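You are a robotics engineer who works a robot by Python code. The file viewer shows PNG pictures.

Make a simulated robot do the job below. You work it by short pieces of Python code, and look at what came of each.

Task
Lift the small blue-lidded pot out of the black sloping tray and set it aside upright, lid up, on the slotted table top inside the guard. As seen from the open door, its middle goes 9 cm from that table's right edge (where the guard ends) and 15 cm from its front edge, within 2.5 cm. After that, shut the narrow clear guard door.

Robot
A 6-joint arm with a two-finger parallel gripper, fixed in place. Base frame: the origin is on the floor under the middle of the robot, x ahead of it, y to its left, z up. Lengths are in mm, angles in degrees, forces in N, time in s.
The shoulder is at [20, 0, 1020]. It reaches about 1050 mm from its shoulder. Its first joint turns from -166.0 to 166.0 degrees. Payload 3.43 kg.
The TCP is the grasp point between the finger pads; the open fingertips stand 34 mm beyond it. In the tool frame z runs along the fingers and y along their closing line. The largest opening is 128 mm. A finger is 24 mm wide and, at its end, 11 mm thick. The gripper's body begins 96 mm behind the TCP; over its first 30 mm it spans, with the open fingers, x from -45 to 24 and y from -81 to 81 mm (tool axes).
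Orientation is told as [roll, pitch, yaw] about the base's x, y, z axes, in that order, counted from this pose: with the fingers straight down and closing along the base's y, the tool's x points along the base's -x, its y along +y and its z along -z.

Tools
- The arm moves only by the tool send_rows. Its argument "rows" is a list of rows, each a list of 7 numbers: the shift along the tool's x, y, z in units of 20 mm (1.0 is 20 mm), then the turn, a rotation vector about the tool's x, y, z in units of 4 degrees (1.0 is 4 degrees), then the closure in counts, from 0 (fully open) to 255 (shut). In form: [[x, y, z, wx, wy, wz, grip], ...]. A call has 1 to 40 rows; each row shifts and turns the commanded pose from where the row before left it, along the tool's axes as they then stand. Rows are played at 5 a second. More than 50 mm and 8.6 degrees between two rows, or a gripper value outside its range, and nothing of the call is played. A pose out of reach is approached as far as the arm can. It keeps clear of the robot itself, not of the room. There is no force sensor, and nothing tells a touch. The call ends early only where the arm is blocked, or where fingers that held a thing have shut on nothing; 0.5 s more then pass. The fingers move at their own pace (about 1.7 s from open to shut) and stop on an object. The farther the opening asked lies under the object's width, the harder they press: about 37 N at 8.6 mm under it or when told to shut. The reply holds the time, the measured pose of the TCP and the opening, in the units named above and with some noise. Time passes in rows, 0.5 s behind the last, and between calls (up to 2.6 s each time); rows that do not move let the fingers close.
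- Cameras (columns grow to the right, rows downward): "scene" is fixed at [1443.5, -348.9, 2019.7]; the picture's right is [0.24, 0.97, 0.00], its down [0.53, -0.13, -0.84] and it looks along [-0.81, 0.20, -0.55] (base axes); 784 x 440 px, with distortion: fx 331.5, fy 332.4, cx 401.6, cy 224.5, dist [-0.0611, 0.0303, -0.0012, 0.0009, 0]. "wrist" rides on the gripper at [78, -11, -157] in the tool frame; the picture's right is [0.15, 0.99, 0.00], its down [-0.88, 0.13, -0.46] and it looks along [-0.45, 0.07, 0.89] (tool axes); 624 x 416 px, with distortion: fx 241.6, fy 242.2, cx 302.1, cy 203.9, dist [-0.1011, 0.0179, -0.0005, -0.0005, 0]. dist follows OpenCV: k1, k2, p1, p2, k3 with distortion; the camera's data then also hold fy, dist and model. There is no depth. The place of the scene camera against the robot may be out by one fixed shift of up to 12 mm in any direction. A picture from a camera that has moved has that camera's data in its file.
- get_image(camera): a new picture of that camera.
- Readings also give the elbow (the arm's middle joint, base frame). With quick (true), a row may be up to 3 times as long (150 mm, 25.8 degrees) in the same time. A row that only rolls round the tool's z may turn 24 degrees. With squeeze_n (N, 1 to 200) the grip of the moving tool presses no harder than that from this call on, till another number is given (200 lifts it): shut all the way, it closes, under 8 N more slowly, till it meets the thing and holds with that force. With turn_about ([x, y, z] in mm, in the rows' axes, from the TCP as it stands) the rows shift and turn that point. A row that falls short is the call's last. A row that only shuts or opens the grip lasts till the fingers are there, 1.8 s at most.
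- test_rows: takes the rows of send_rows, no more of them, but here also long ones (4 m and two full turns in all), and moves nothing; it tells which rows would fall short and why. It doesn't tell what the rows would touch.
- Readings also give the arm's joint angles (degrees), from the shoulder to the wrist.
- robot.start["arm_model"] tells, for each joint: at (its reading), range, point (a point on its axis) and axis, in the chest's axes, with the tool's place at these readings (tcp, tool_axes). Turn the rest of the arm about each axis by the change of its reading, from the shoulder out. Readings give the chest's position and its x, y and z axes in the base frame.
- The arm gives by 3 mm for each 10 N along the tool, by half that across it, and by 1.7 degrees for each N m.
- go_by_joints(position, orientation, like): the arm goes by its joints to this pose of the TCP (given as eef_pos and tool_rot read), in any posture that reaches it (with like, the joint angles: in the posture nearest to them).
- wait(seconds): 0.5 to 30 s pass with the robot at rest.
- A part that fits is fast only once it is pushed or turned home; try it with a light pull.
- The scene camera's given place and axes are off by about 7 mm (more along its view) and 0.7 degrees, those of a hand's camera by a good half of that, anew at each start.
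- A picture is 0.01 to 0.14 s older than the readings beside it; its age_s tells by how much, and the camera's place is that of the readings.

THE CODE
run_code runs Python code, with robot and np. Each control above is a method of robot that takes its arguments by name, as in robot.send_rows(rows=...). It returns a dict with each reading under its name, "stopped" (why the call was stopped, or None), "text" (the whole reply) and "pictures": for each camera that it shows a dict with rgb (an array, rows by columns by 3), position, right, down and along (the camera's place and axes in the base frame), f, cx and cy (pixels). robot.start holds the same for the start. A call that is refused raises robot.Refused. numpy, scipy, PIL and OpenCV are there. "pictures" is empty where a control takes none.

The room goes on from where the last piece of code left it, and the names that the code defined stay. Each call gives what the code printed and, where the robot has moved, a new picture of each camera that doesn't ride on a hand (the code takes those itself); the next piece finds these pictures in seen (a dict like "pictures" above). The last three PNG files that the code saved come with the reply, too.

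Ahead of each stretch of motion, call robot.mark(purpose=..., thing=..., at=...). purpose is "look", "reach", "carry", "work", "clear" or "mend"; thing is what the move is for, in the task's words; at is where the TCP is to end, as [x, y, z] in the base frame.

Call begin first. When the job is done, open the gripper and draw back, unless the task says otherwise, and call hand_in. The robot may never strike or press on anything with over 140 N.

Request:
begin()

```text
The code runs in /workdir/runs/start0.
t: 0.0
eef_pos: [311.6, -121.5, 1281.7]
tool_rot: [0.0, 0.0, 0.0]
finger_gap: 128.0
joint angles: [22.7, -15.8, 0.0, 94.2, 0.0, 101.6, -22.7]
elbow: [-42.4, 26.2, 1412.2]
chest position: [0.3, 0.1, 1018.4]
chest axes: [[1.0, 0.0, -0.0001], [0.0, 1.0, 0.0], [0.0001, 0.0, 1.0]]
at 0 s; pictures: scene
```

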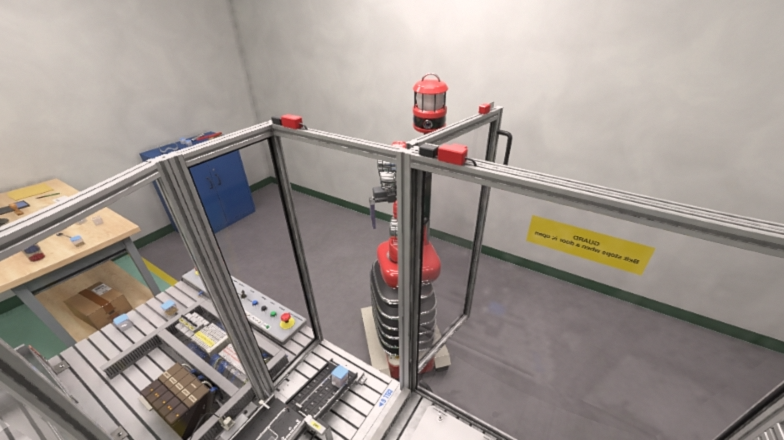

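```python
import json
from PIL import Image
s=robot.start
print({k:v for k,v in s.items() if k not in('pictures',)})
a=robot.get_image(camera='scene'); b=robot.get_image(camera='wrist')
P0=a['pictures']['scene']; W0=b['pictures']['wrist']
print({k:v for k,v in P0.items() if k!='rgb'})
print({k:v for k,v in W0.items() if k!='rgb'})
Image.fromarray(P0['rgb']).resize((1568,880),Image.LANCZOS).save('s.png')
Image.fromarray(W0['rgb']).resize((1248,832),Image.LANCZOS).save('w.png')
Image.fromarray(P0['rgb']).crop((230,300,470,440)).resize((1440,840),Image.LANCZOS).save('s2.png')
```

```text
{'stopped': None, 'text': 't: 0.0\neef_pos: [311.6, -121.5, 1281.7]\ntool_rot: [0.0, 0.0, 0.0]\nfinger_gap: 128.0\njoint angles: [22.7, -15.8, 0.0, 94.2, 0.0, 101.6, -22.7]\nelbow: [-42.4, 26.2, 1412.2]\nchest position: [0.3, 0.1, 1018.4]\nchest axes: [[1.0, 0.0, -0.0001], [0.0, 1.0, 0.0], [0.0001, 0.0, 1.0]]', 't': 0.0, 'eef_pos': [311.6, -121.5, 1281.7], 'tool_rot': [0.0, 0.0, 0.0], 'finger_gap': 128.0, 'joint angles': [22.7, -15.8, 0.0, 94.2, 0.0, 101.6, -22.7], 'elbow': [-42.4, 26.2, 1412.2], 'chest position': [0.3, 0.1, 1018.4], 'chest axes': [[1.0, 0.0, -0.0001], [0.0, 1.0, 0.0], [0.0001, 0.0, 1.0]], 'arm_model': {'at': [22.66, -15.77, 0.0, 94.15, 0.0, 101.62, -22.66], 'range': [[-164.0, 164.0], [-84.0, 118.0], [0.0, 0.0], [2.0, 147.0], [-164.0, 164.0], [-115.0, 115.0], [-172.0, 172.0]], 'point': [[19.9, 0.0, -173.5], [19.9, 0.0, 1.5], [-10.1, 12.5, 116.5], [-44.5, 26.8, 395.8], [64.2, -18.5, 460.9], [311.1, -121.6, 515.9], [311.1, -121.6, 445.9]], 'axis': [[0.0001, 0.0, -1.0], [0.3852, 0.9228, 0.0001], [0.0, 0.0, 0.0], [0.3852, 0.9228, 0.0001], [0.9039, -0.3773, 0.2015], [0.3852, 0.9228, 0.0], [0.0001, 0.0, -1.0]], 'slides': [False, False, False, False, False, False, False], 'tcp':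 [311.1, -121.6, 264.9], 'tool_axes': [[-1.0, 0.0, -0.0001], [0.0, 1.0, 0.0], [0.0001, 0.0, -1.0]]}}
{'position': array([1443.5, -348.9, 2019.7]), 'right': array([0.2448, 0.9696, 0.    ]), 'down': array([ 0.5317, -0.1342, -0.8362]), 'along': array([-0.8108,  0.2047, -0.5484]), 'f': 331.5, 'cx': 401.6, 'cy': 224.5, 'fy': 332.4, 'dist': array([-0.0611,  0.0303, -0.0012,  0.0009,  0.    ]), 'model': 'radial', 'age_s': 0.017}
{'position': array([ 233.4, -131.6, 1439.5]), 'right': array([-0.147 ,  0.9891, -0.001 ]), 'down': array([0.8807, 0.1314, 0.4552]), 'along': array([ 0.4504,  0.066 , -0.8904]), 'f': 241.6, 'cx': 302.1, 'cy': 203.9, 'fy': 242.2, 'dist': array([-0.1011,  0.0179, -0.0005, -0.0005,  0.    ]), 'model': 'radial', 'age_s': 0.04}
at 0 s; pictures: s.png, w.png, s2.png
```

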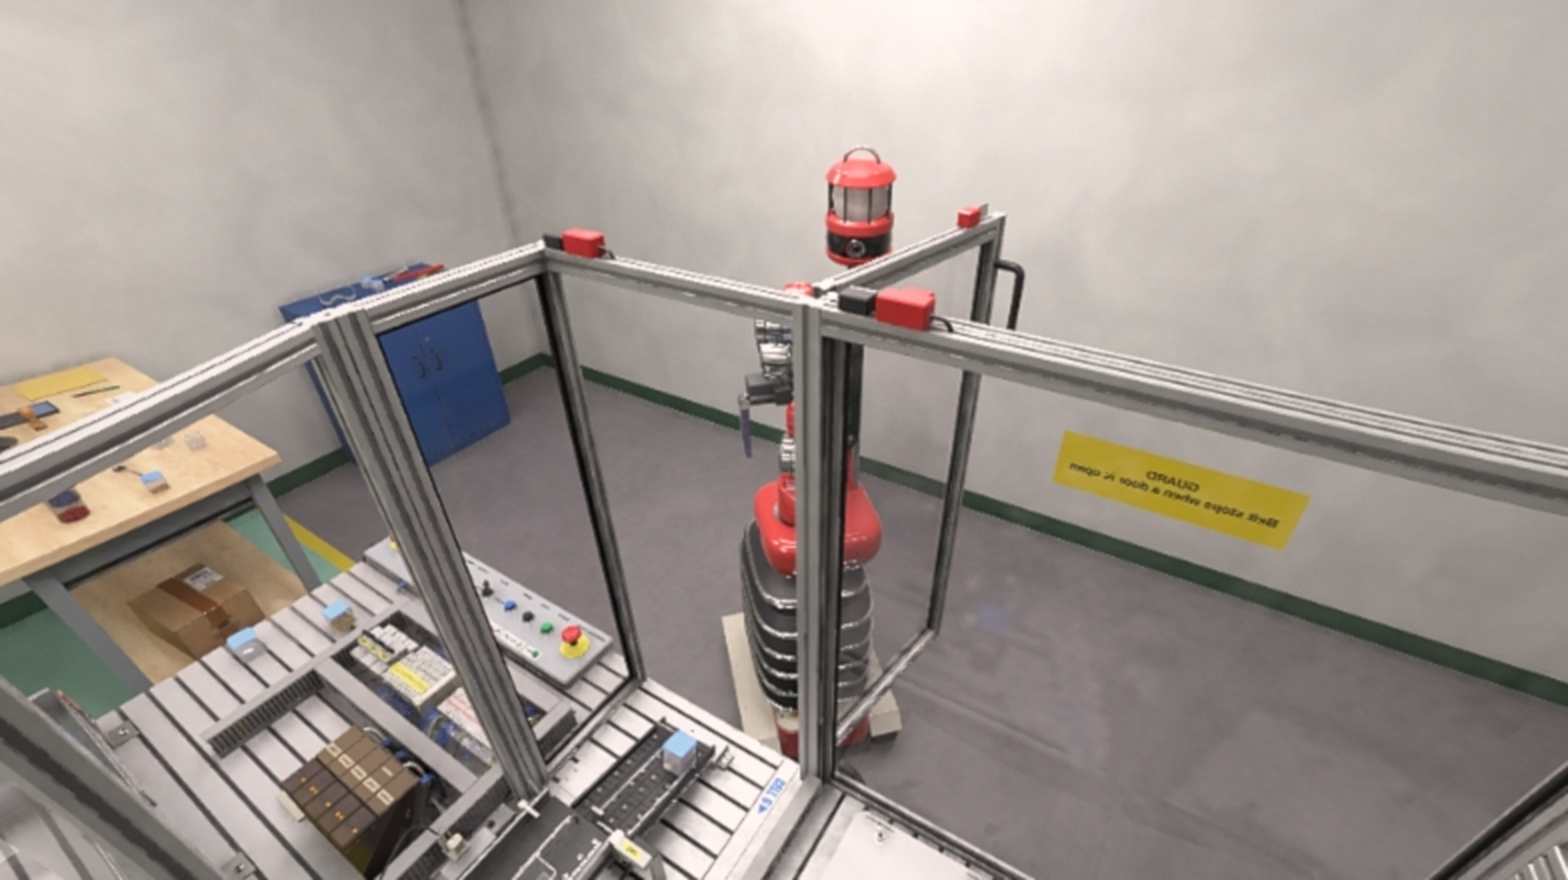

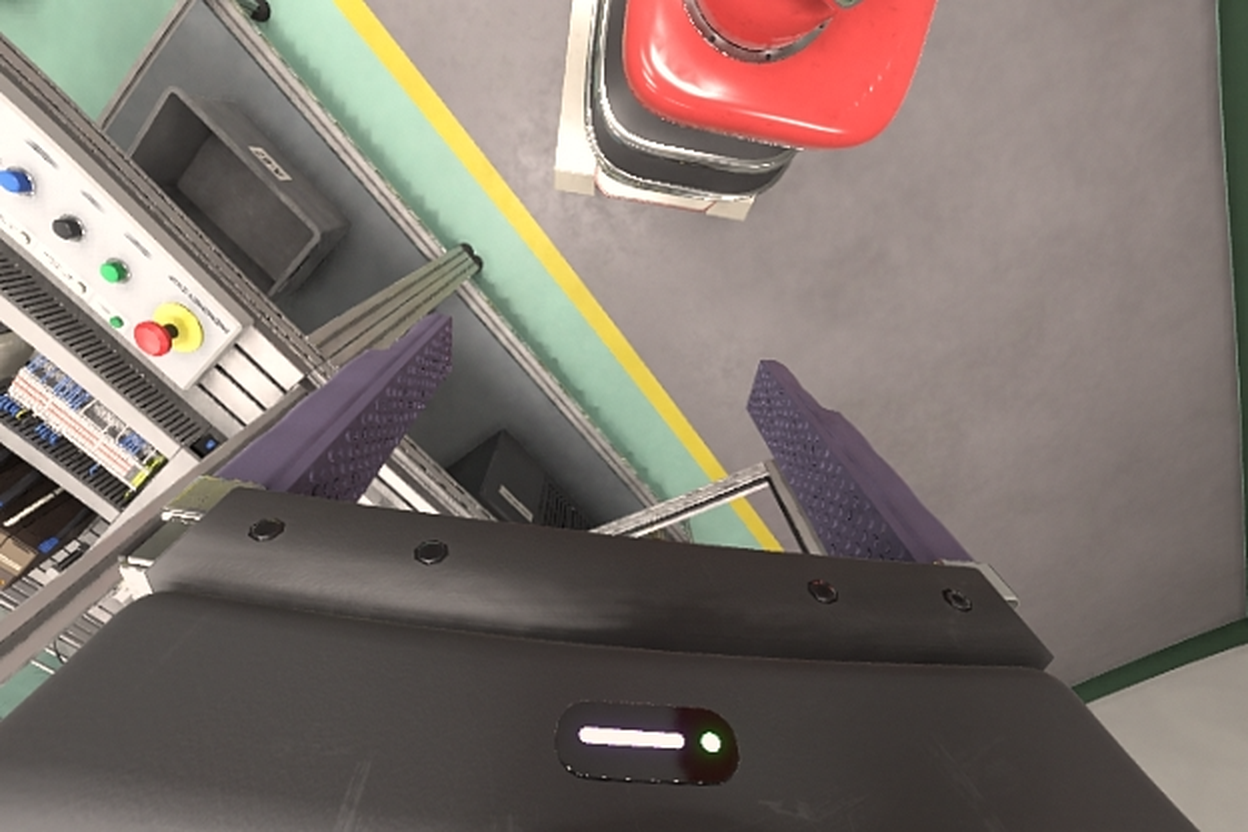

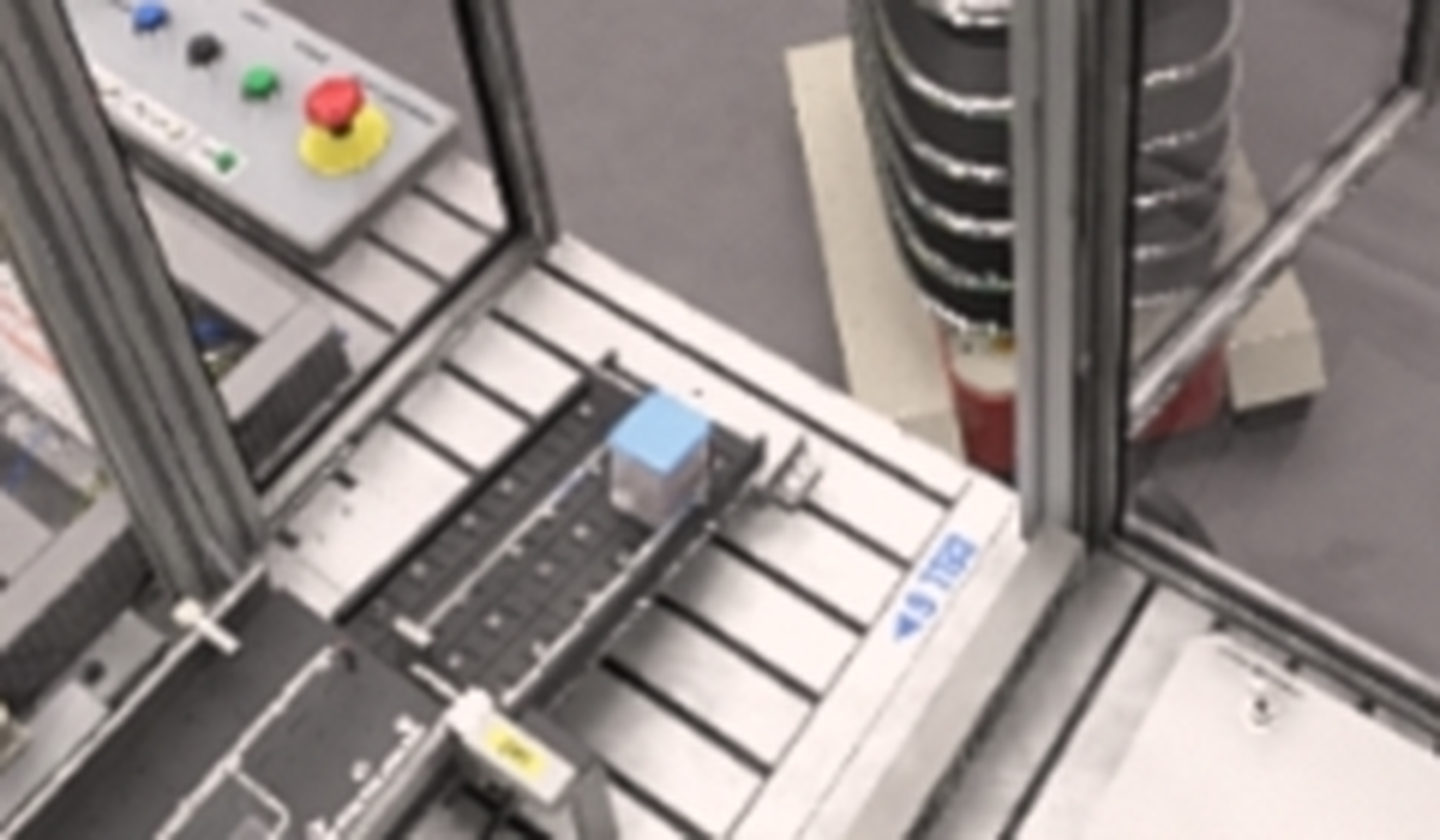

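```python
import cv2
from scipy.spatial.transform import Rotation as Rot
def K(P): return np.array([[P['f'],0,P['cx']],[0,P['fy'],P['cy']],[0,0,1.]])
def Rc(P): return np.array([P['right'],P['down'],P['along']]).T
def ray(P,u,v):
    p=cv2.undistortPointsIter(np.array([[[u,v]]],float),K(P),np.array(P['dist'],float),None,None,(cv2.TERM_CRITERIA_COUNT|cv2.TERM_CRITERIA_EPS,100,1e-9))[0,0]
    d=Rc(P)@np.array([p[0],p[1],1]); return np.array(P['position'],float),d/np.linalg.norm(d)
def onz(P,u,v,z):
    o,d=ray(P,u,v); return o+d*(z-o[2])/d[2]
def proj(P,X):
    X=np.atleast_2d(np.array(X,float)); c=(X-P['position'])@Rc(P)
    return cv2.projectPoints(c,np.zeros(3),np.zeros(3),K(P),np.array(P['dist'],float))[0][:,0]
def tri(obs):
    A=np.zeros((3,3));b=np.zeros(3);rs=[]
    for P,u,v in obs:
        o,d=ray(P,u,v);M=np.eye(3)-np.outer(d,d);A+=M;b+=M@o;rs.append((o,M))
    X=np.linalg.solve(A,b); return X,[round(float(np.linalg.norm(M@(X-o))),1) for o,M in rs]
from PIL import ImageDraw
def crop(P,box,sc,name,pts=None,grid=10):
    im=Image.fromarray(P['rgb']).crop(box).resize(((box[2]-box[0])*sc,(box[3]-box[1])*sc),Image.BICUBIC)
    d=ImageDraw.Draw(im)
    if grid:
        for u in range((box[0]//grid+1)*grid,box[2],grid):
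            x=(u-box[0]+.5)*sc; d.line([x,0,x,8],fill=(255,0,0)); d.text((x+2,8),str(u),fill=(255,0,0))
        for v in range((box[1]//grid+1)*grid,box[3],grid):
            y=(v-box[1]+.5)*sc; d.line([0,y,8,y],fill=(255,0,0)); d.text((10,y-5),str(v),fill=(255,0,0))
    if pts is not None:
        for u,v in pts:
            x=(u-box[0]+.5)*sc;y=(v-box[1]+.5)*sc; d.ellipse([x-3,y-3,x+3,y+3],outline=(0,255,0))
    im.save(name)
np.set_printoptions(precision=1,suppress=True)
for n,(a,b) in dict(estop=((285.3,316.2),(75.5,168.5)),green=((273,313.3),(55.5,135)),black=((263.6,307.7),(33,113.5)),blue=((254.5,302.3),(6.5,90)),led=((267.2,326.3),(58,161))).items():
    print(n,*tri([(P0,*a),(W0,*b)]))
print('doorcorner',*tri([(P0,468,315),(W0,385,231)]))
crop(P0,(380,80,540,200),8,'a.png'); crop(P0,(380,280,540,420),7,'b.png'); crop(W0,(270,200,450,300),8,'c.png')
```

```text
estop [ 451.  -585.7  986. ] [2.7, 2.7]
green [ 392.7 -644.3  955.3] [3.0, 3.0]
black [ 351.7 -685.1  955.3] [2.0, 2.0]
blue [ 310.7 -726.6  956.1] [1.8, 1.8]
led [ 455.  -663.6  950.1] [2.0, 2.0]
doorcorner [559.9 159.8 896.5] [14.5, 14.5]
at 0 s; pictures: a.png, b.png, c.png
```

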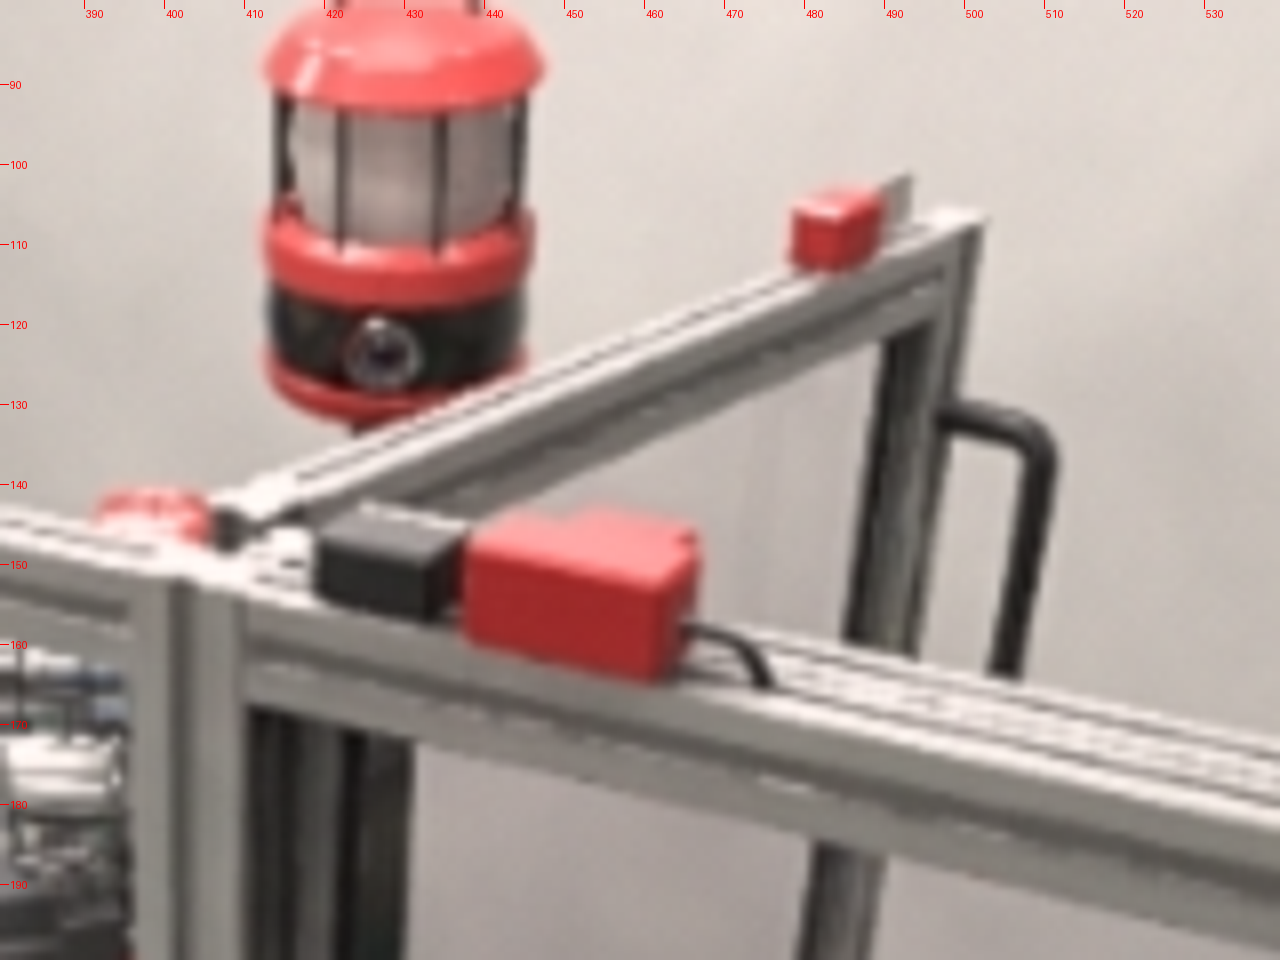

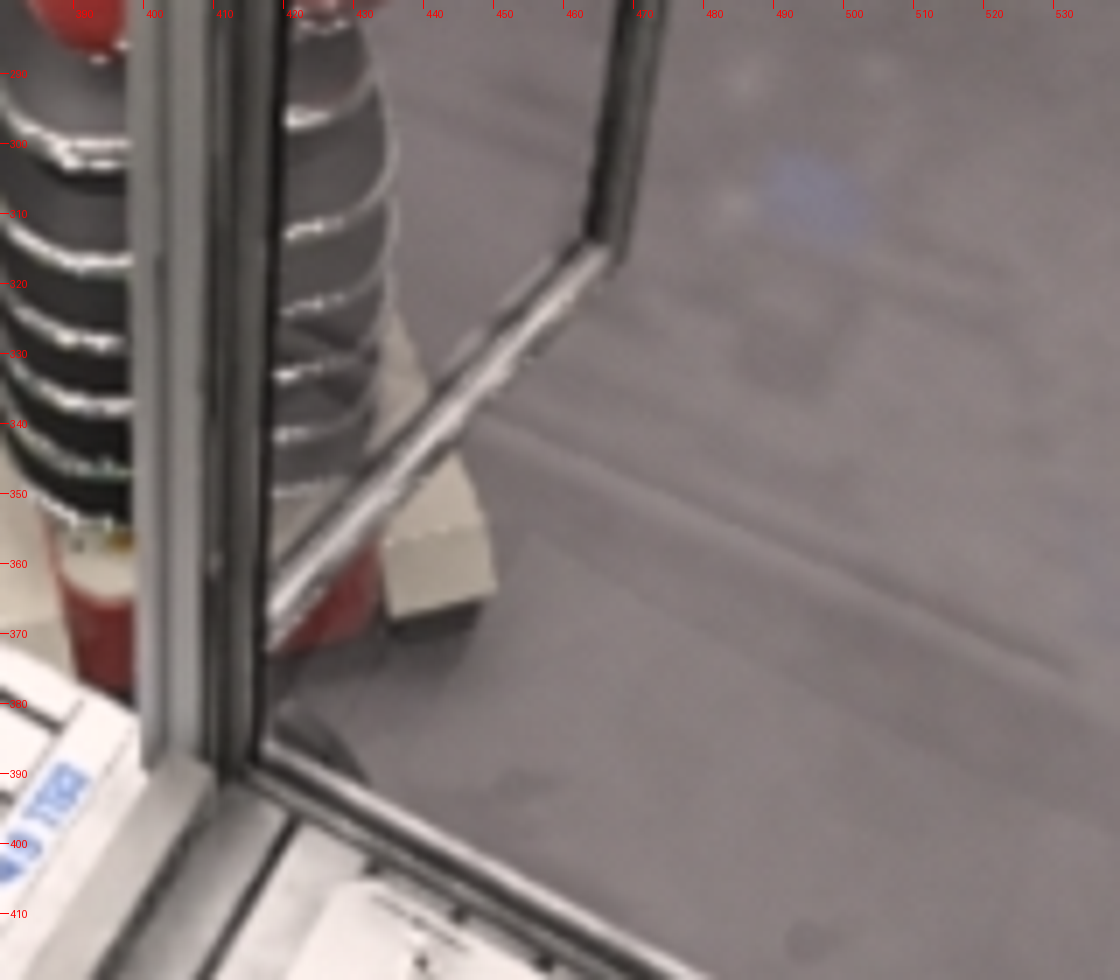

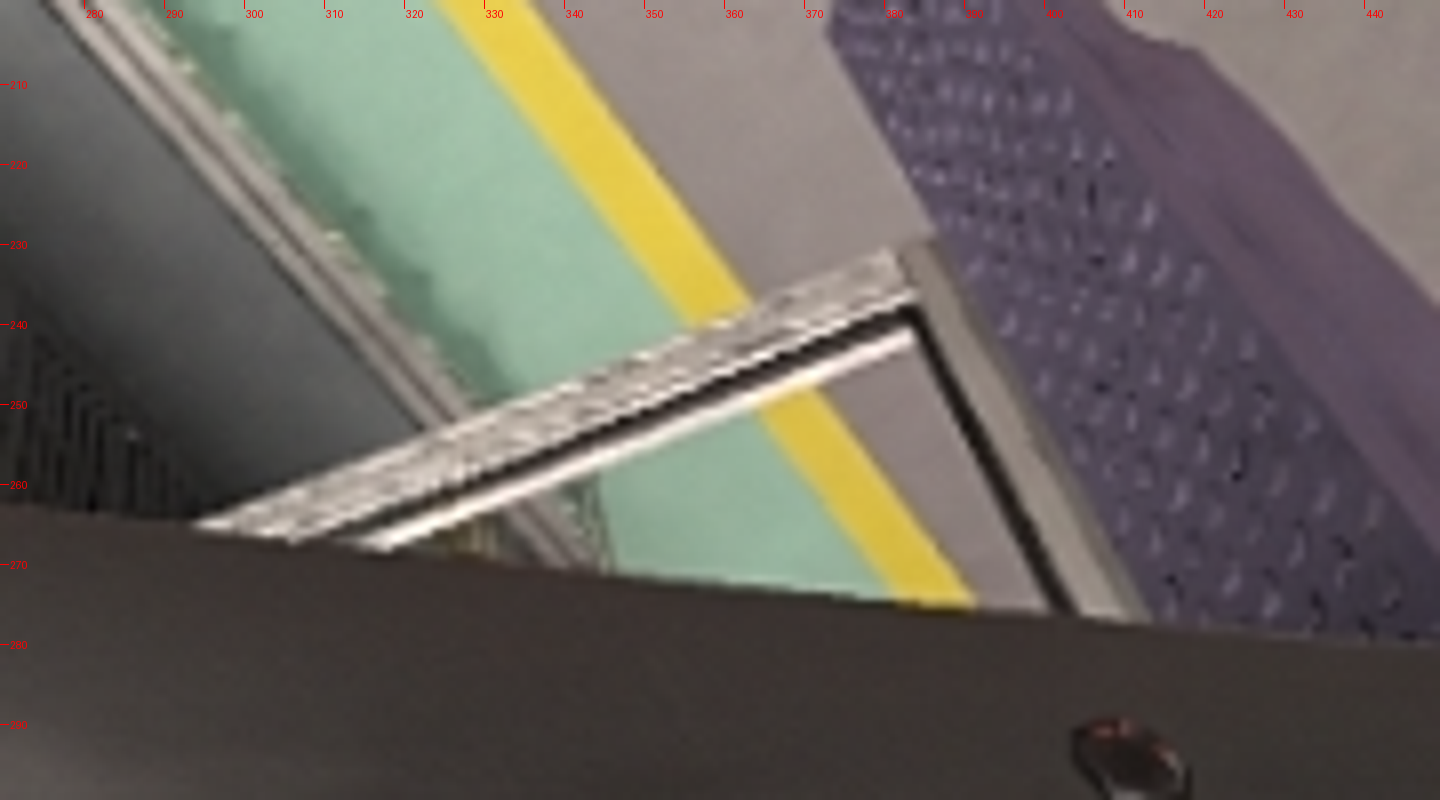

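```python
def avg(cam,n=8):
    ps=[robot.get_image(camera=cam)['pictures'][cam] for _ in range(n)]
    P=dict(ps[0]); P['rgb']=np.mean([p['rgb'].astype(float) for p in ps],0).round().astype(np.uint8)
    for k in('position','right','down','along'): P[k]=np.mean([p[k] for p in ps],0)
    return P
P0=avg('scene',4);W0=avg('wrist',4)
def rect(P,z,o,ex,ey,ar,br,sc,name=None,grid=50):
    a=np.arange(ar[0],ar[1],1/sc);b=np.arange(br[1],br[0],-1/sc)
    A,B=np.meshgrid(a,b)
    X=np.array([o[0],o[1],z])+A[...,None]*np.array(ex)+B[...,None]*np.array(ey)
    uv=proj(P,X.reshape(-1,3)).reshape(A.shape+(2,)).astype(np.float32)
    c=(X-P['position'])@Rc(P)
    bad=(c[...,2]<=0)|(np.hypot(c[...,0],c[...,1])>2.0*c[...,2])
    uv[bad]=-10
    im=Image.fromarray(cv2.remap(P['rgb'],uv[...,0],uv[...,1],cv2.INTER_CUBIC))
    d=ImageDraw.Draw(im)
    for x in range(int(np.ceil(ar[0]/grid))*grid,ar[1],grid):
        for y in range(int(np.ceil(br[0]/grid))*grid,br[1],grid):
            px,py=(x-ar[0])*sc,(br[1]-y)*sc
            d.line([px-3,py,px+3,py],fill=(255,0,0));d.line([px,py-3,px,py+3],fill=(255,0,0))
        d.text(((x-ar[0])*sc,2),str(x),fill=(255,0,0))
    for y in range(int(np.ceil(br[0]/grid))*grid,br[1],grid): d.text((2,(br[1]-y)*sc),str(y),fill=(255,0,0))
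    if name: im.save(name)
    return im
rect(P0,900,(0,0),(1,0,0),(0,1,0),(200,1200),(-900,300),1,'a.png',100)
rect(W0,900,(0,0),(1,0,0),(0,1,0),(200,1200),(-900,300),1,'b.png',100)
crop(W0,(60,130,280,300),6,'c.png')
```

```text
at 0 s; pictures: a.png, b.png, c.png
```

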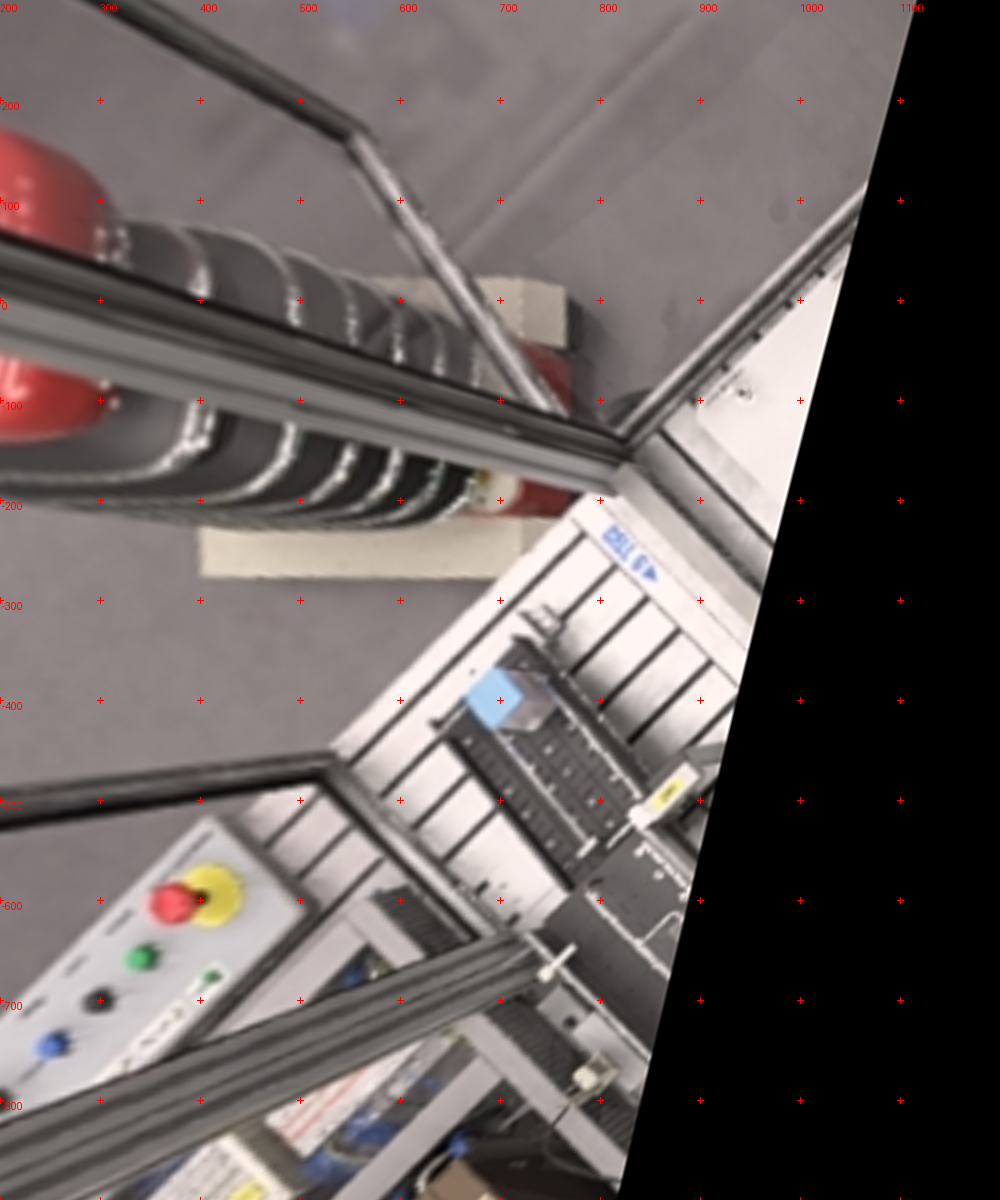

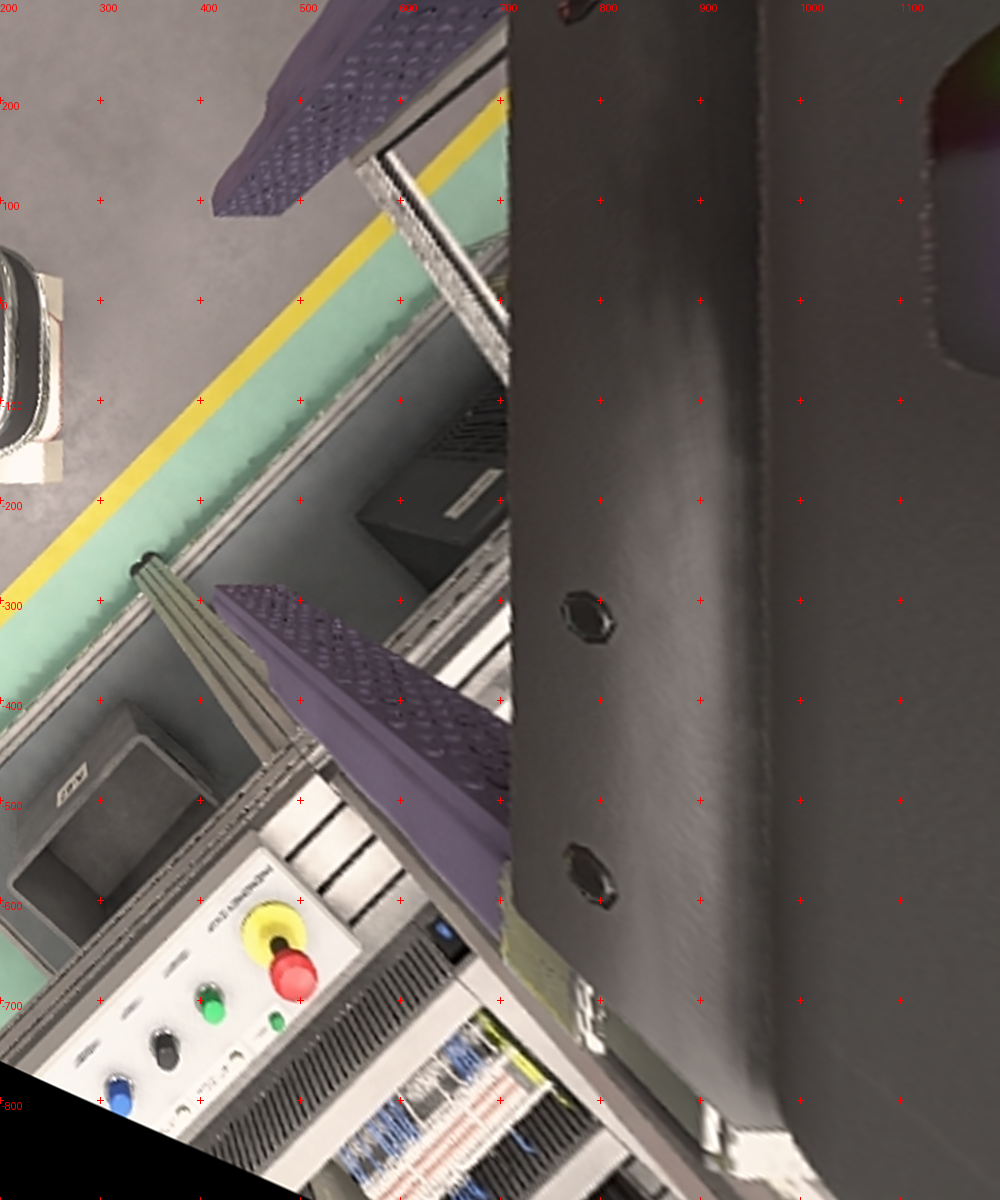

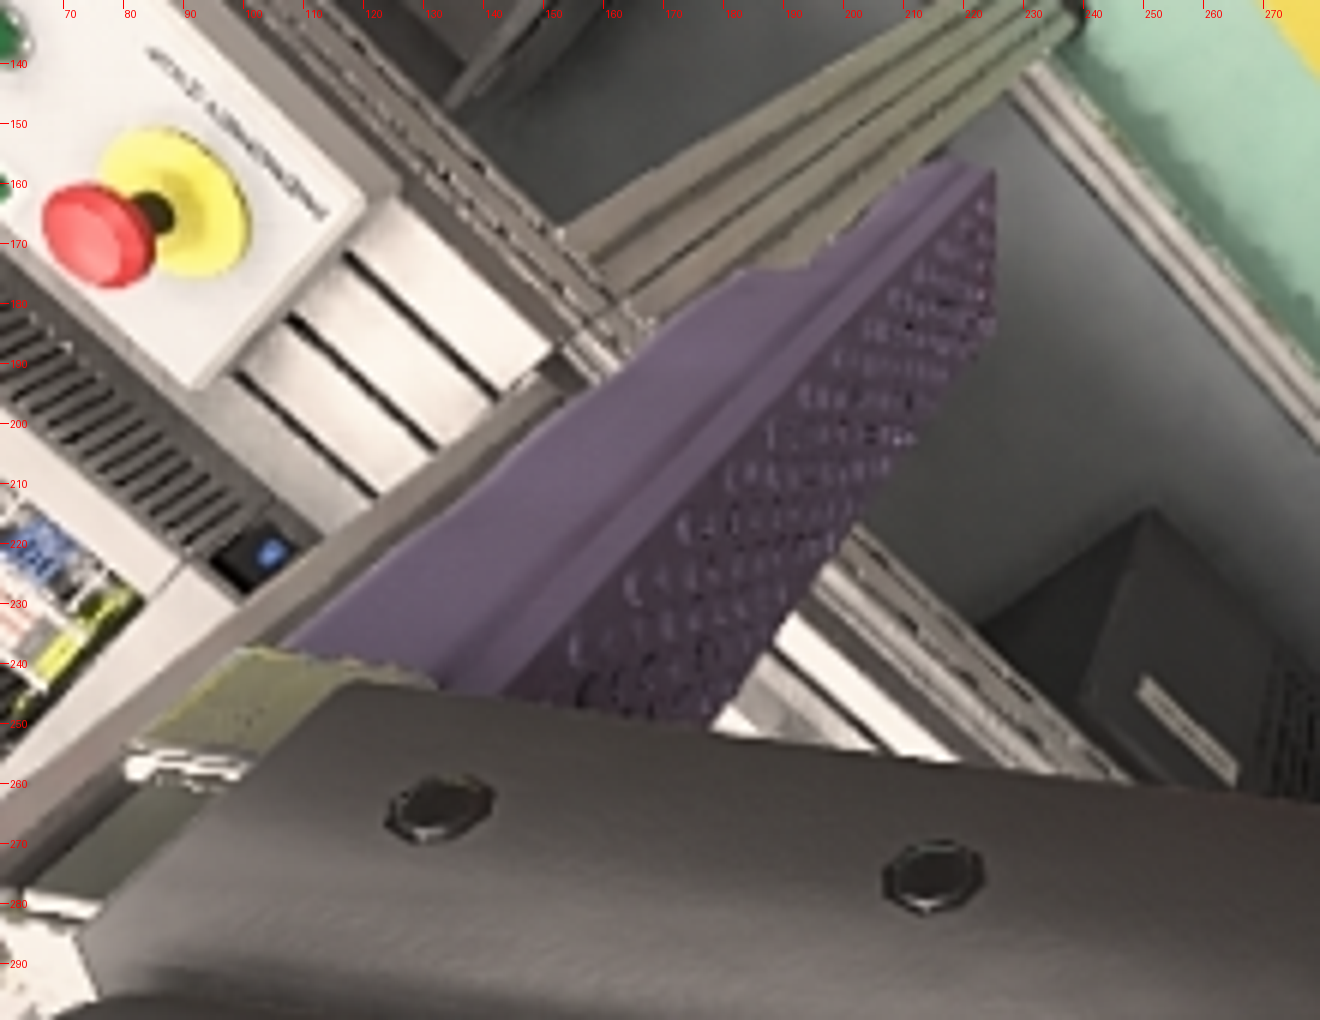

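```python
s2=np.sqrt(.5)
er=np.array([-s2,-s2,0]); ed=np.array([s2,-s2,0]); ez=np.array([0,0,1.])
def T(X): X=np.array(X,float); return np.array([X@er,X@ed,X[2]])
def B(r,d,z): return r*er+d*ed+z*ez
rect(P0,918,(0,0),er,ed,(-520,130),(620,1120),2,'a.png',50)
rect(W0,918,(0,0),er,ed,(-520,130),(620,1120),2,'b.png',50)
crop(P0,(240,100,440,200),7,'c.png')
print(T(P0['position']),T(robot.start['eef_pos']))
```

```text
[-774.  1267.4 2019.7] [-134.4  306.2 1281.7]
at 0 s; pictures: a.png, b.png, c.png
```

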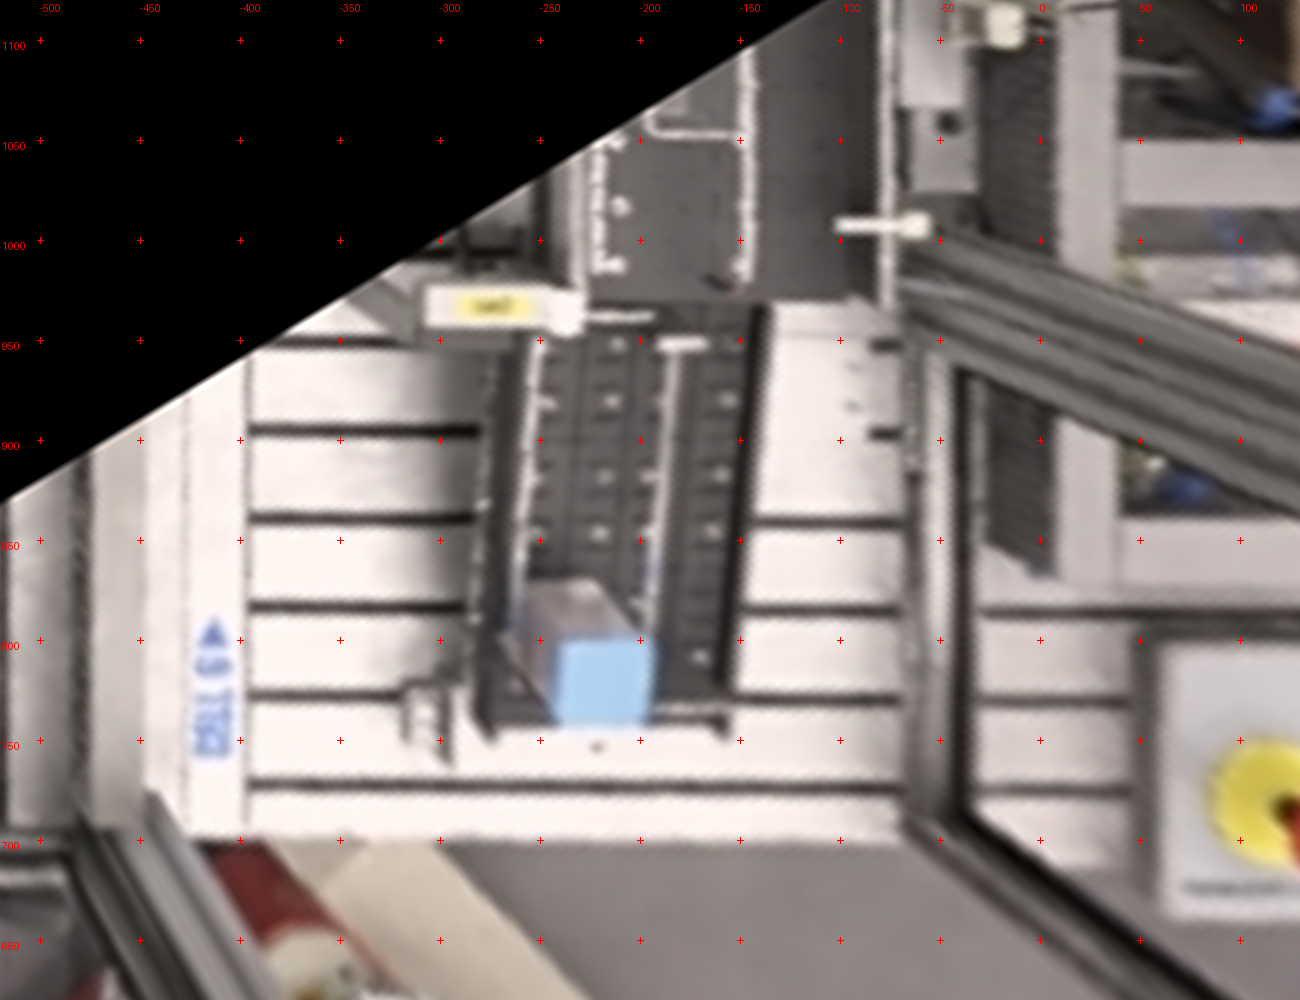

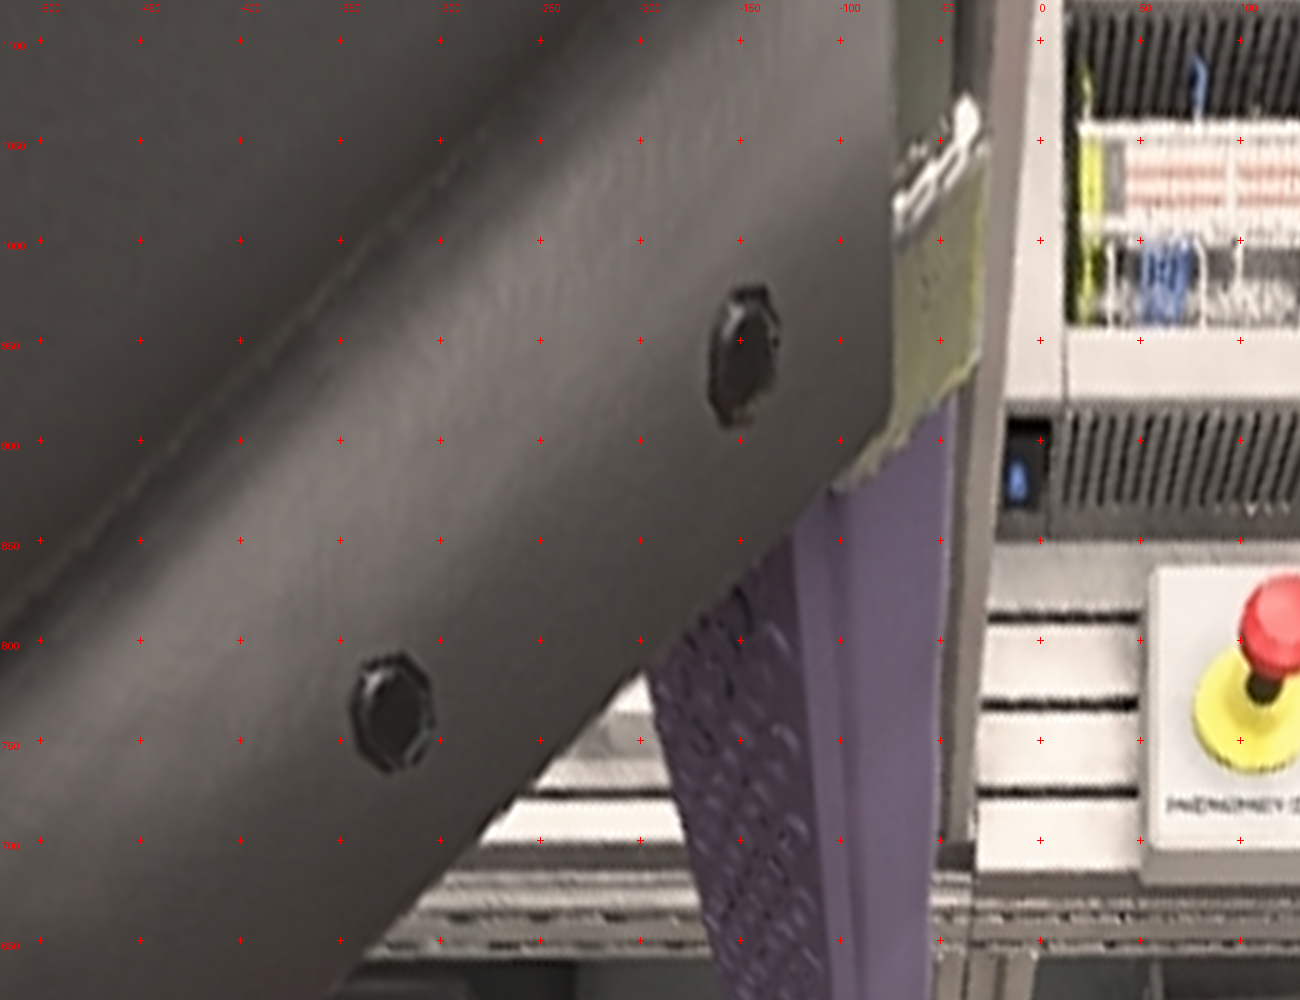

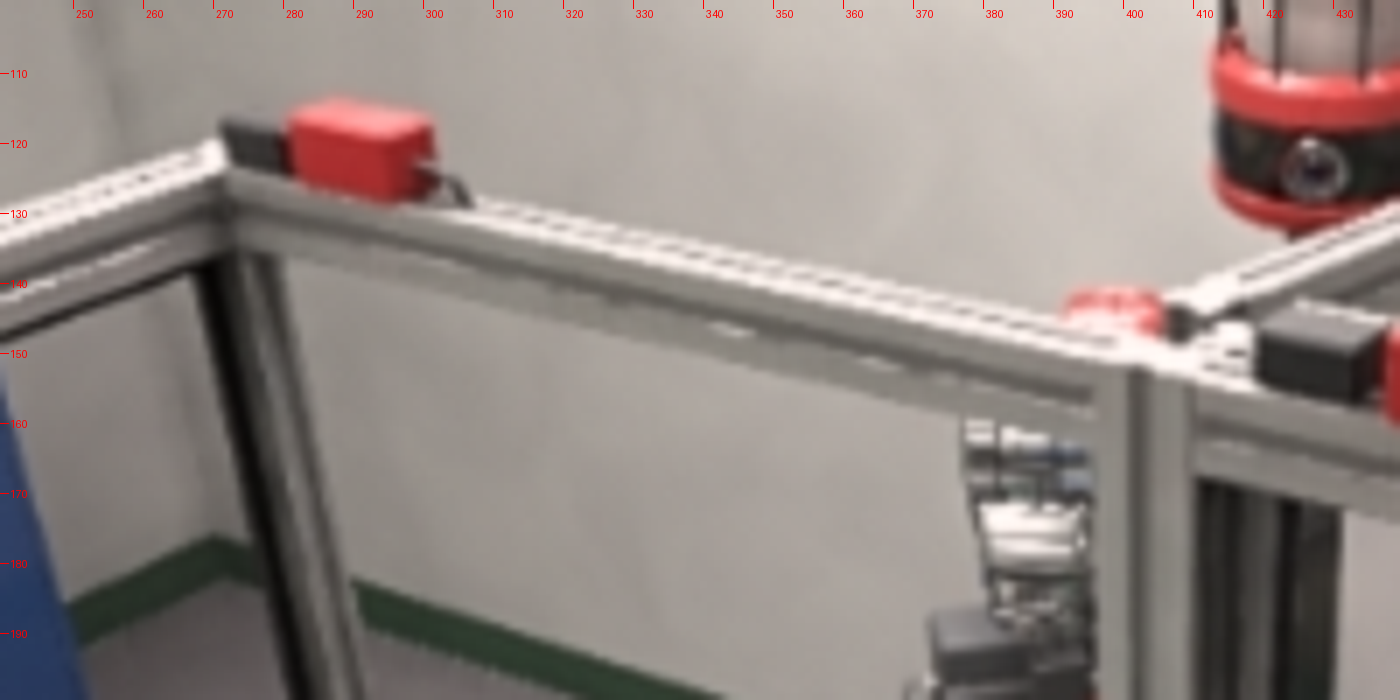

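```python
from scipy.optimize import least_squares
from scipy.spatial.transform import Slerp
from scipy.interpolate import CubicSpline, PchipInterpolator
AM=robot.start['arm_model']; CH=np.array([0.3,0.1,1018.4]); JI=[0,1,3,4,5,6]
def fk(q):
    R=np.eye(3);t=np.zeros(3);pts=[]
    for j in JI:
        p=np.array(AM['point'][j]);a=np.array(AM['axis'][j]);a=a/np.linalg.norm(a)
        pts.append(R@p+t+CH)
        Rj=Rot.from_rotvec(a*np.radians(q[j]-AM['at'][j])).as_matrix()
        t=R@(p-Rj@p)+t;R=R@Rj
    return R@np.array(AM['tcp'])+t+CH,R@np.array(AM['tool_axes']).T,pts
def ik(p,R,q0):
    def full(x): q=np.zeros(7);q[JI]=x;return q
    def f(x):
        a,b,_=fk(full(x)); return np.r_[a-p,300*Rot.from_matrix(b.T@R).as_rotvec()]
    lo=np.array([AM['range'][j][0] for j in JI]);hi=np.array([AM['range'][j][1] for j in JI])
    r=least_squares(f,np.clip(np.array(q0)[JI],lo+.1,hi-.1),bounds=(lo,hi)); return full(r.x),np.linalg.norm(r.fun)
R0=np.diag([-1.,1,-1])
def rpy2R(e): return Rot.from_euler('xyz',e,degrees=True).as_matrix()@R0
def R2rpy(R): return Rot.from_matrix(R@R0).as_euler('xyz',degrees=True)
def ori(head,tilt,roll=0): return Rot.from_euler('z',head,degrees=True).as_matrix()@Rot.from_euler('y',-tilt,degrees=True).as_matrix()@R0@Rot.from_euler('z',roll,degrees=True).as_matrix()
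cmd=dict(p=np.array(robot.start['eef_pos']),R=rpy2R([0,0,0]),g=0.,q=np.array(robot.start['joint angles']))
def mkrows(poses):
    p,R=cmd['p'],cmd['R'];rows=[]
    for p2,R2,g in poses:
        rows.append([*(R.T@(p2-p)/20),*(np.degrees(Rot.from_matrix(R.T@R2).as_rotvec())/4),float(np.clip(g,0,255))]);p,R=p2,R2
    return [[float(x) for x in r] for r in rows]
def ease(n):
    t=np.arange(1,n+1)/n; return t*t*(3-2*t)
def line(p,R,g,n):
    sl=Slerp([0,1],Rot.from_matrix([cmd['R'],R]))
    return [(cmd['p']+(p-cmd['p'])*s,sl(s).as_matrix(),cmd['g']+(g-cmd['g'])*s) for s in ease(n)]
def check(poses,every=2):
    q=cmd['q']
    for i,(p,R,g) in enumerate(poses):
        q,e=ik(p,R,q)
        if i%every==0 or i==len(poses)-1 or e>.5:
            pts=fk(q)[2]; print(i,'tcp',T(p),'q',q[JI],'e %.1f'%e,'wr',T(pts[4]),'el',T(pts[2]))
    rows=np.array(mkrows(poses)); print('max step',np.linalg.norm(rows[:,:3],axis=1).max()*20,np.linalg.norm(rows[:,3:6],axis=1).max()*4)
def play(poses,**kw):
    r=robot.send_rows(rows=mkrows(poses),**kw)
    cmd.update(p=poses[-1][0],R=poses[-1][1],g=poses[-1][2],q=np.array(r['joint angles']))
    print(r['text']);print('stopped',r['stopped'],'err',np.array(r['eef_pos'])-cmd['p'],np.degrees(Rot.from_matrix(rpy2R(r['tool_rot'])@cmd['R'].T).as_rotvec()),'T',T(r['eef_pos']))
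    return r
# gripper outline from the wrist picture, tool frame
def toolray(u,v):
    o,d=ray(W0,u,v); return R0.T@(o-cmd['p']),R0.T@d
for uv in[(120,244),(489,284),(526,330),(70,298),(526,336),(598,414),(1,360)]:
    o,d=toolray(*uv); print(uv,o+d*(24-o[0])/d[0],o+d*(30-o[0])/d[0])
# posts
def ond(P,u,v,dd):
    o,d=ray(P,u,v); return T(o+d*(dd-o@ed)/(d@ed))
print('top of posts',ond(P0,272,124,712),ond(P0,398,152,712),ond(P0,340,149,690))
ps=line(B(-250,640,1130),ori(-45,48),0,16); check(ps)
print(robot.test_rows(rows=mkrows(ps))['text'])
print(ik(B(-259,805,995),ori(-45,50),cmd['q']),ik(B(-133,840,960),ori(-85,40),cmd['q']))
```

```text
(120, 244) [ 24.  -62.8 -97.2] [  30.   -56.9 -103.9]
(489, 284) [ 24.   69.1 -96.3] [  30.    60.3 -103.1]
(526, 330) [  24.    68.1 -116.1] [  30.    59.5 -120.7]
(70, 298) [  24.   -61.3 -119.9] [  30.   -55.6 -124.1]
(526, 336) [  24.    66.1 -118.3] [  30.    57.7 -122.6]
(598, 414) [  24.    67.2 -137.3] [  30.    58.6 -139.5]
(1, 360) [  24.   -62.  -135.5] [  30.   -56.2 -137.9]
top of posts [ -53.3  712.  1773.3] [-433.8  712.  1770.6] [-257.2  690.  1736.7]
0 tcp [-135.7  310.  1280. ] q [ 22.7 -15.7  94.6  -0.  100.6 -22.2] e 0.0 wr [-134.8  307.8 1531. ] el [  11.9  -49.6 1414.3]
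2 tcp [-145.1  337.  1267.7] q [ 22.9 -14.6  95.6  -0.1  94.5 -19. ] e 0.0 wr [-138.1  318.5 1517.9] el [   9.1  -43.1 1415.5]
4 tcp [-161.2  383.7 1246.5] q [ 22.7 -12.7  97.6  -0.9  83.7 -12.9] e 0.0 wr [-146.3  336.4 1492.6] el [   4.1  -30.5 1417.4]
6 tcp [-181.4  442.  1220. ] q [ 21.9  -9.7 100.1  -3.3  69.9  -4. ] e 0.0 wr [-161.   358.9 1456. ] el [  -3.6  -10.9 1419.4]
8 tcp [-203.   504.3 1191.7] q [ 20.6  -5.3 102.2  -8.6  55.2   8.2] e 0.0 wr [-182.6  384.5 1411.4] el [ -15.6   17.2 1420.3]
10 tcp [-223.2  562.6 1165.2] q [ 19.    0.3 103.  -18.1  42.7  24.3] e 0.0 wr [-208.2  411.4 1365. ] el [ -32.7   51.9 1418.1]
12 tcp [-239.3  609.2 1144. ] q [ 17.6   5.8 102.3 -30.8  34.9  42.4] e 0.0 wr [-232.4  435.7 1325.3] el [ -51.2   85.7 1412.2]
14 tcp [-248.7  636.3 1131.7] q [ 16.9   9.6 101.2 -40.6  31.9  55.4] e 0.0 wr [-247.8  451.2 1301.3] el [ -64.1  107.5 1406.1]
15 tcp [-250.  640. 1130.] q [ 16.8  10.1 101.  -42.1  31.6  57.3] e 0.0 wr [-250.   453.5 1298. ] el [ -66.   110.6 1405.1]
max step 35.84961888844529 6.049778096868803
every row is in reach
(array([ 22.8,  37.5,   0. ,  80.9, -51.7,  21.7,  64.4]), np.float64(2.6551505054707383e-13)) (array([ 27.4,  52.5,   0. ,  54.3, -40.6,  56.5,  75.6]), np.float64(5.568091098961472e-13))
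at 0 s; pictures: scene
```

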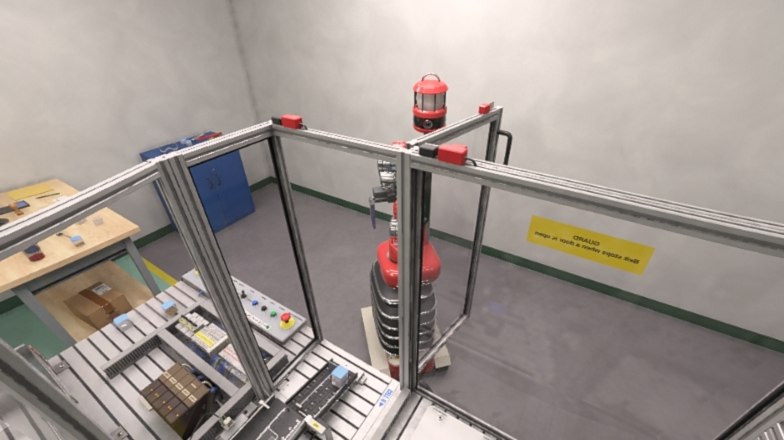

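```python
robot.mark(purpose='reach',thing='small blue-lidded pot',at=[float(x) for x in B(-259,805,995)])
ps=line(B(-250,640,1120),ori(-45,48),60,16)
r=play(ps)
W1=avg('wrist',4);P1=avg('scene',4)
Image.fromarray(W1['rgb']).resize((1560,1040),Image.BICUBIC).save('w.png')
```

```text
t: 4.3
eef_pos: [627.0, -276.0, 1122.6]
tool_rot: [-0.3, -48.1, -44.6]
finger_gap: 99.2
joint angles: [16.9, 10.0, 0.0, 102.1, -43.4, 30.6, 58.5]
elbow: [126.2, -33.6, 1404.3]
joints allow a turn about the tool's z of: [110.0, -230.0]
chest position: [0.5, 0.1, 1018.4]
chest axes: [[1.0, 0.0, -0.0003], [0.0, 1.0, 0.0], [0.0003, 0.0, 1.0]]
stopped None err [-2.3 -0.2  2.6] [-0.2  0.1  0.2] T [-248.2  638.5 1122.6]
at 4 s; pictures: scene, w.png
```

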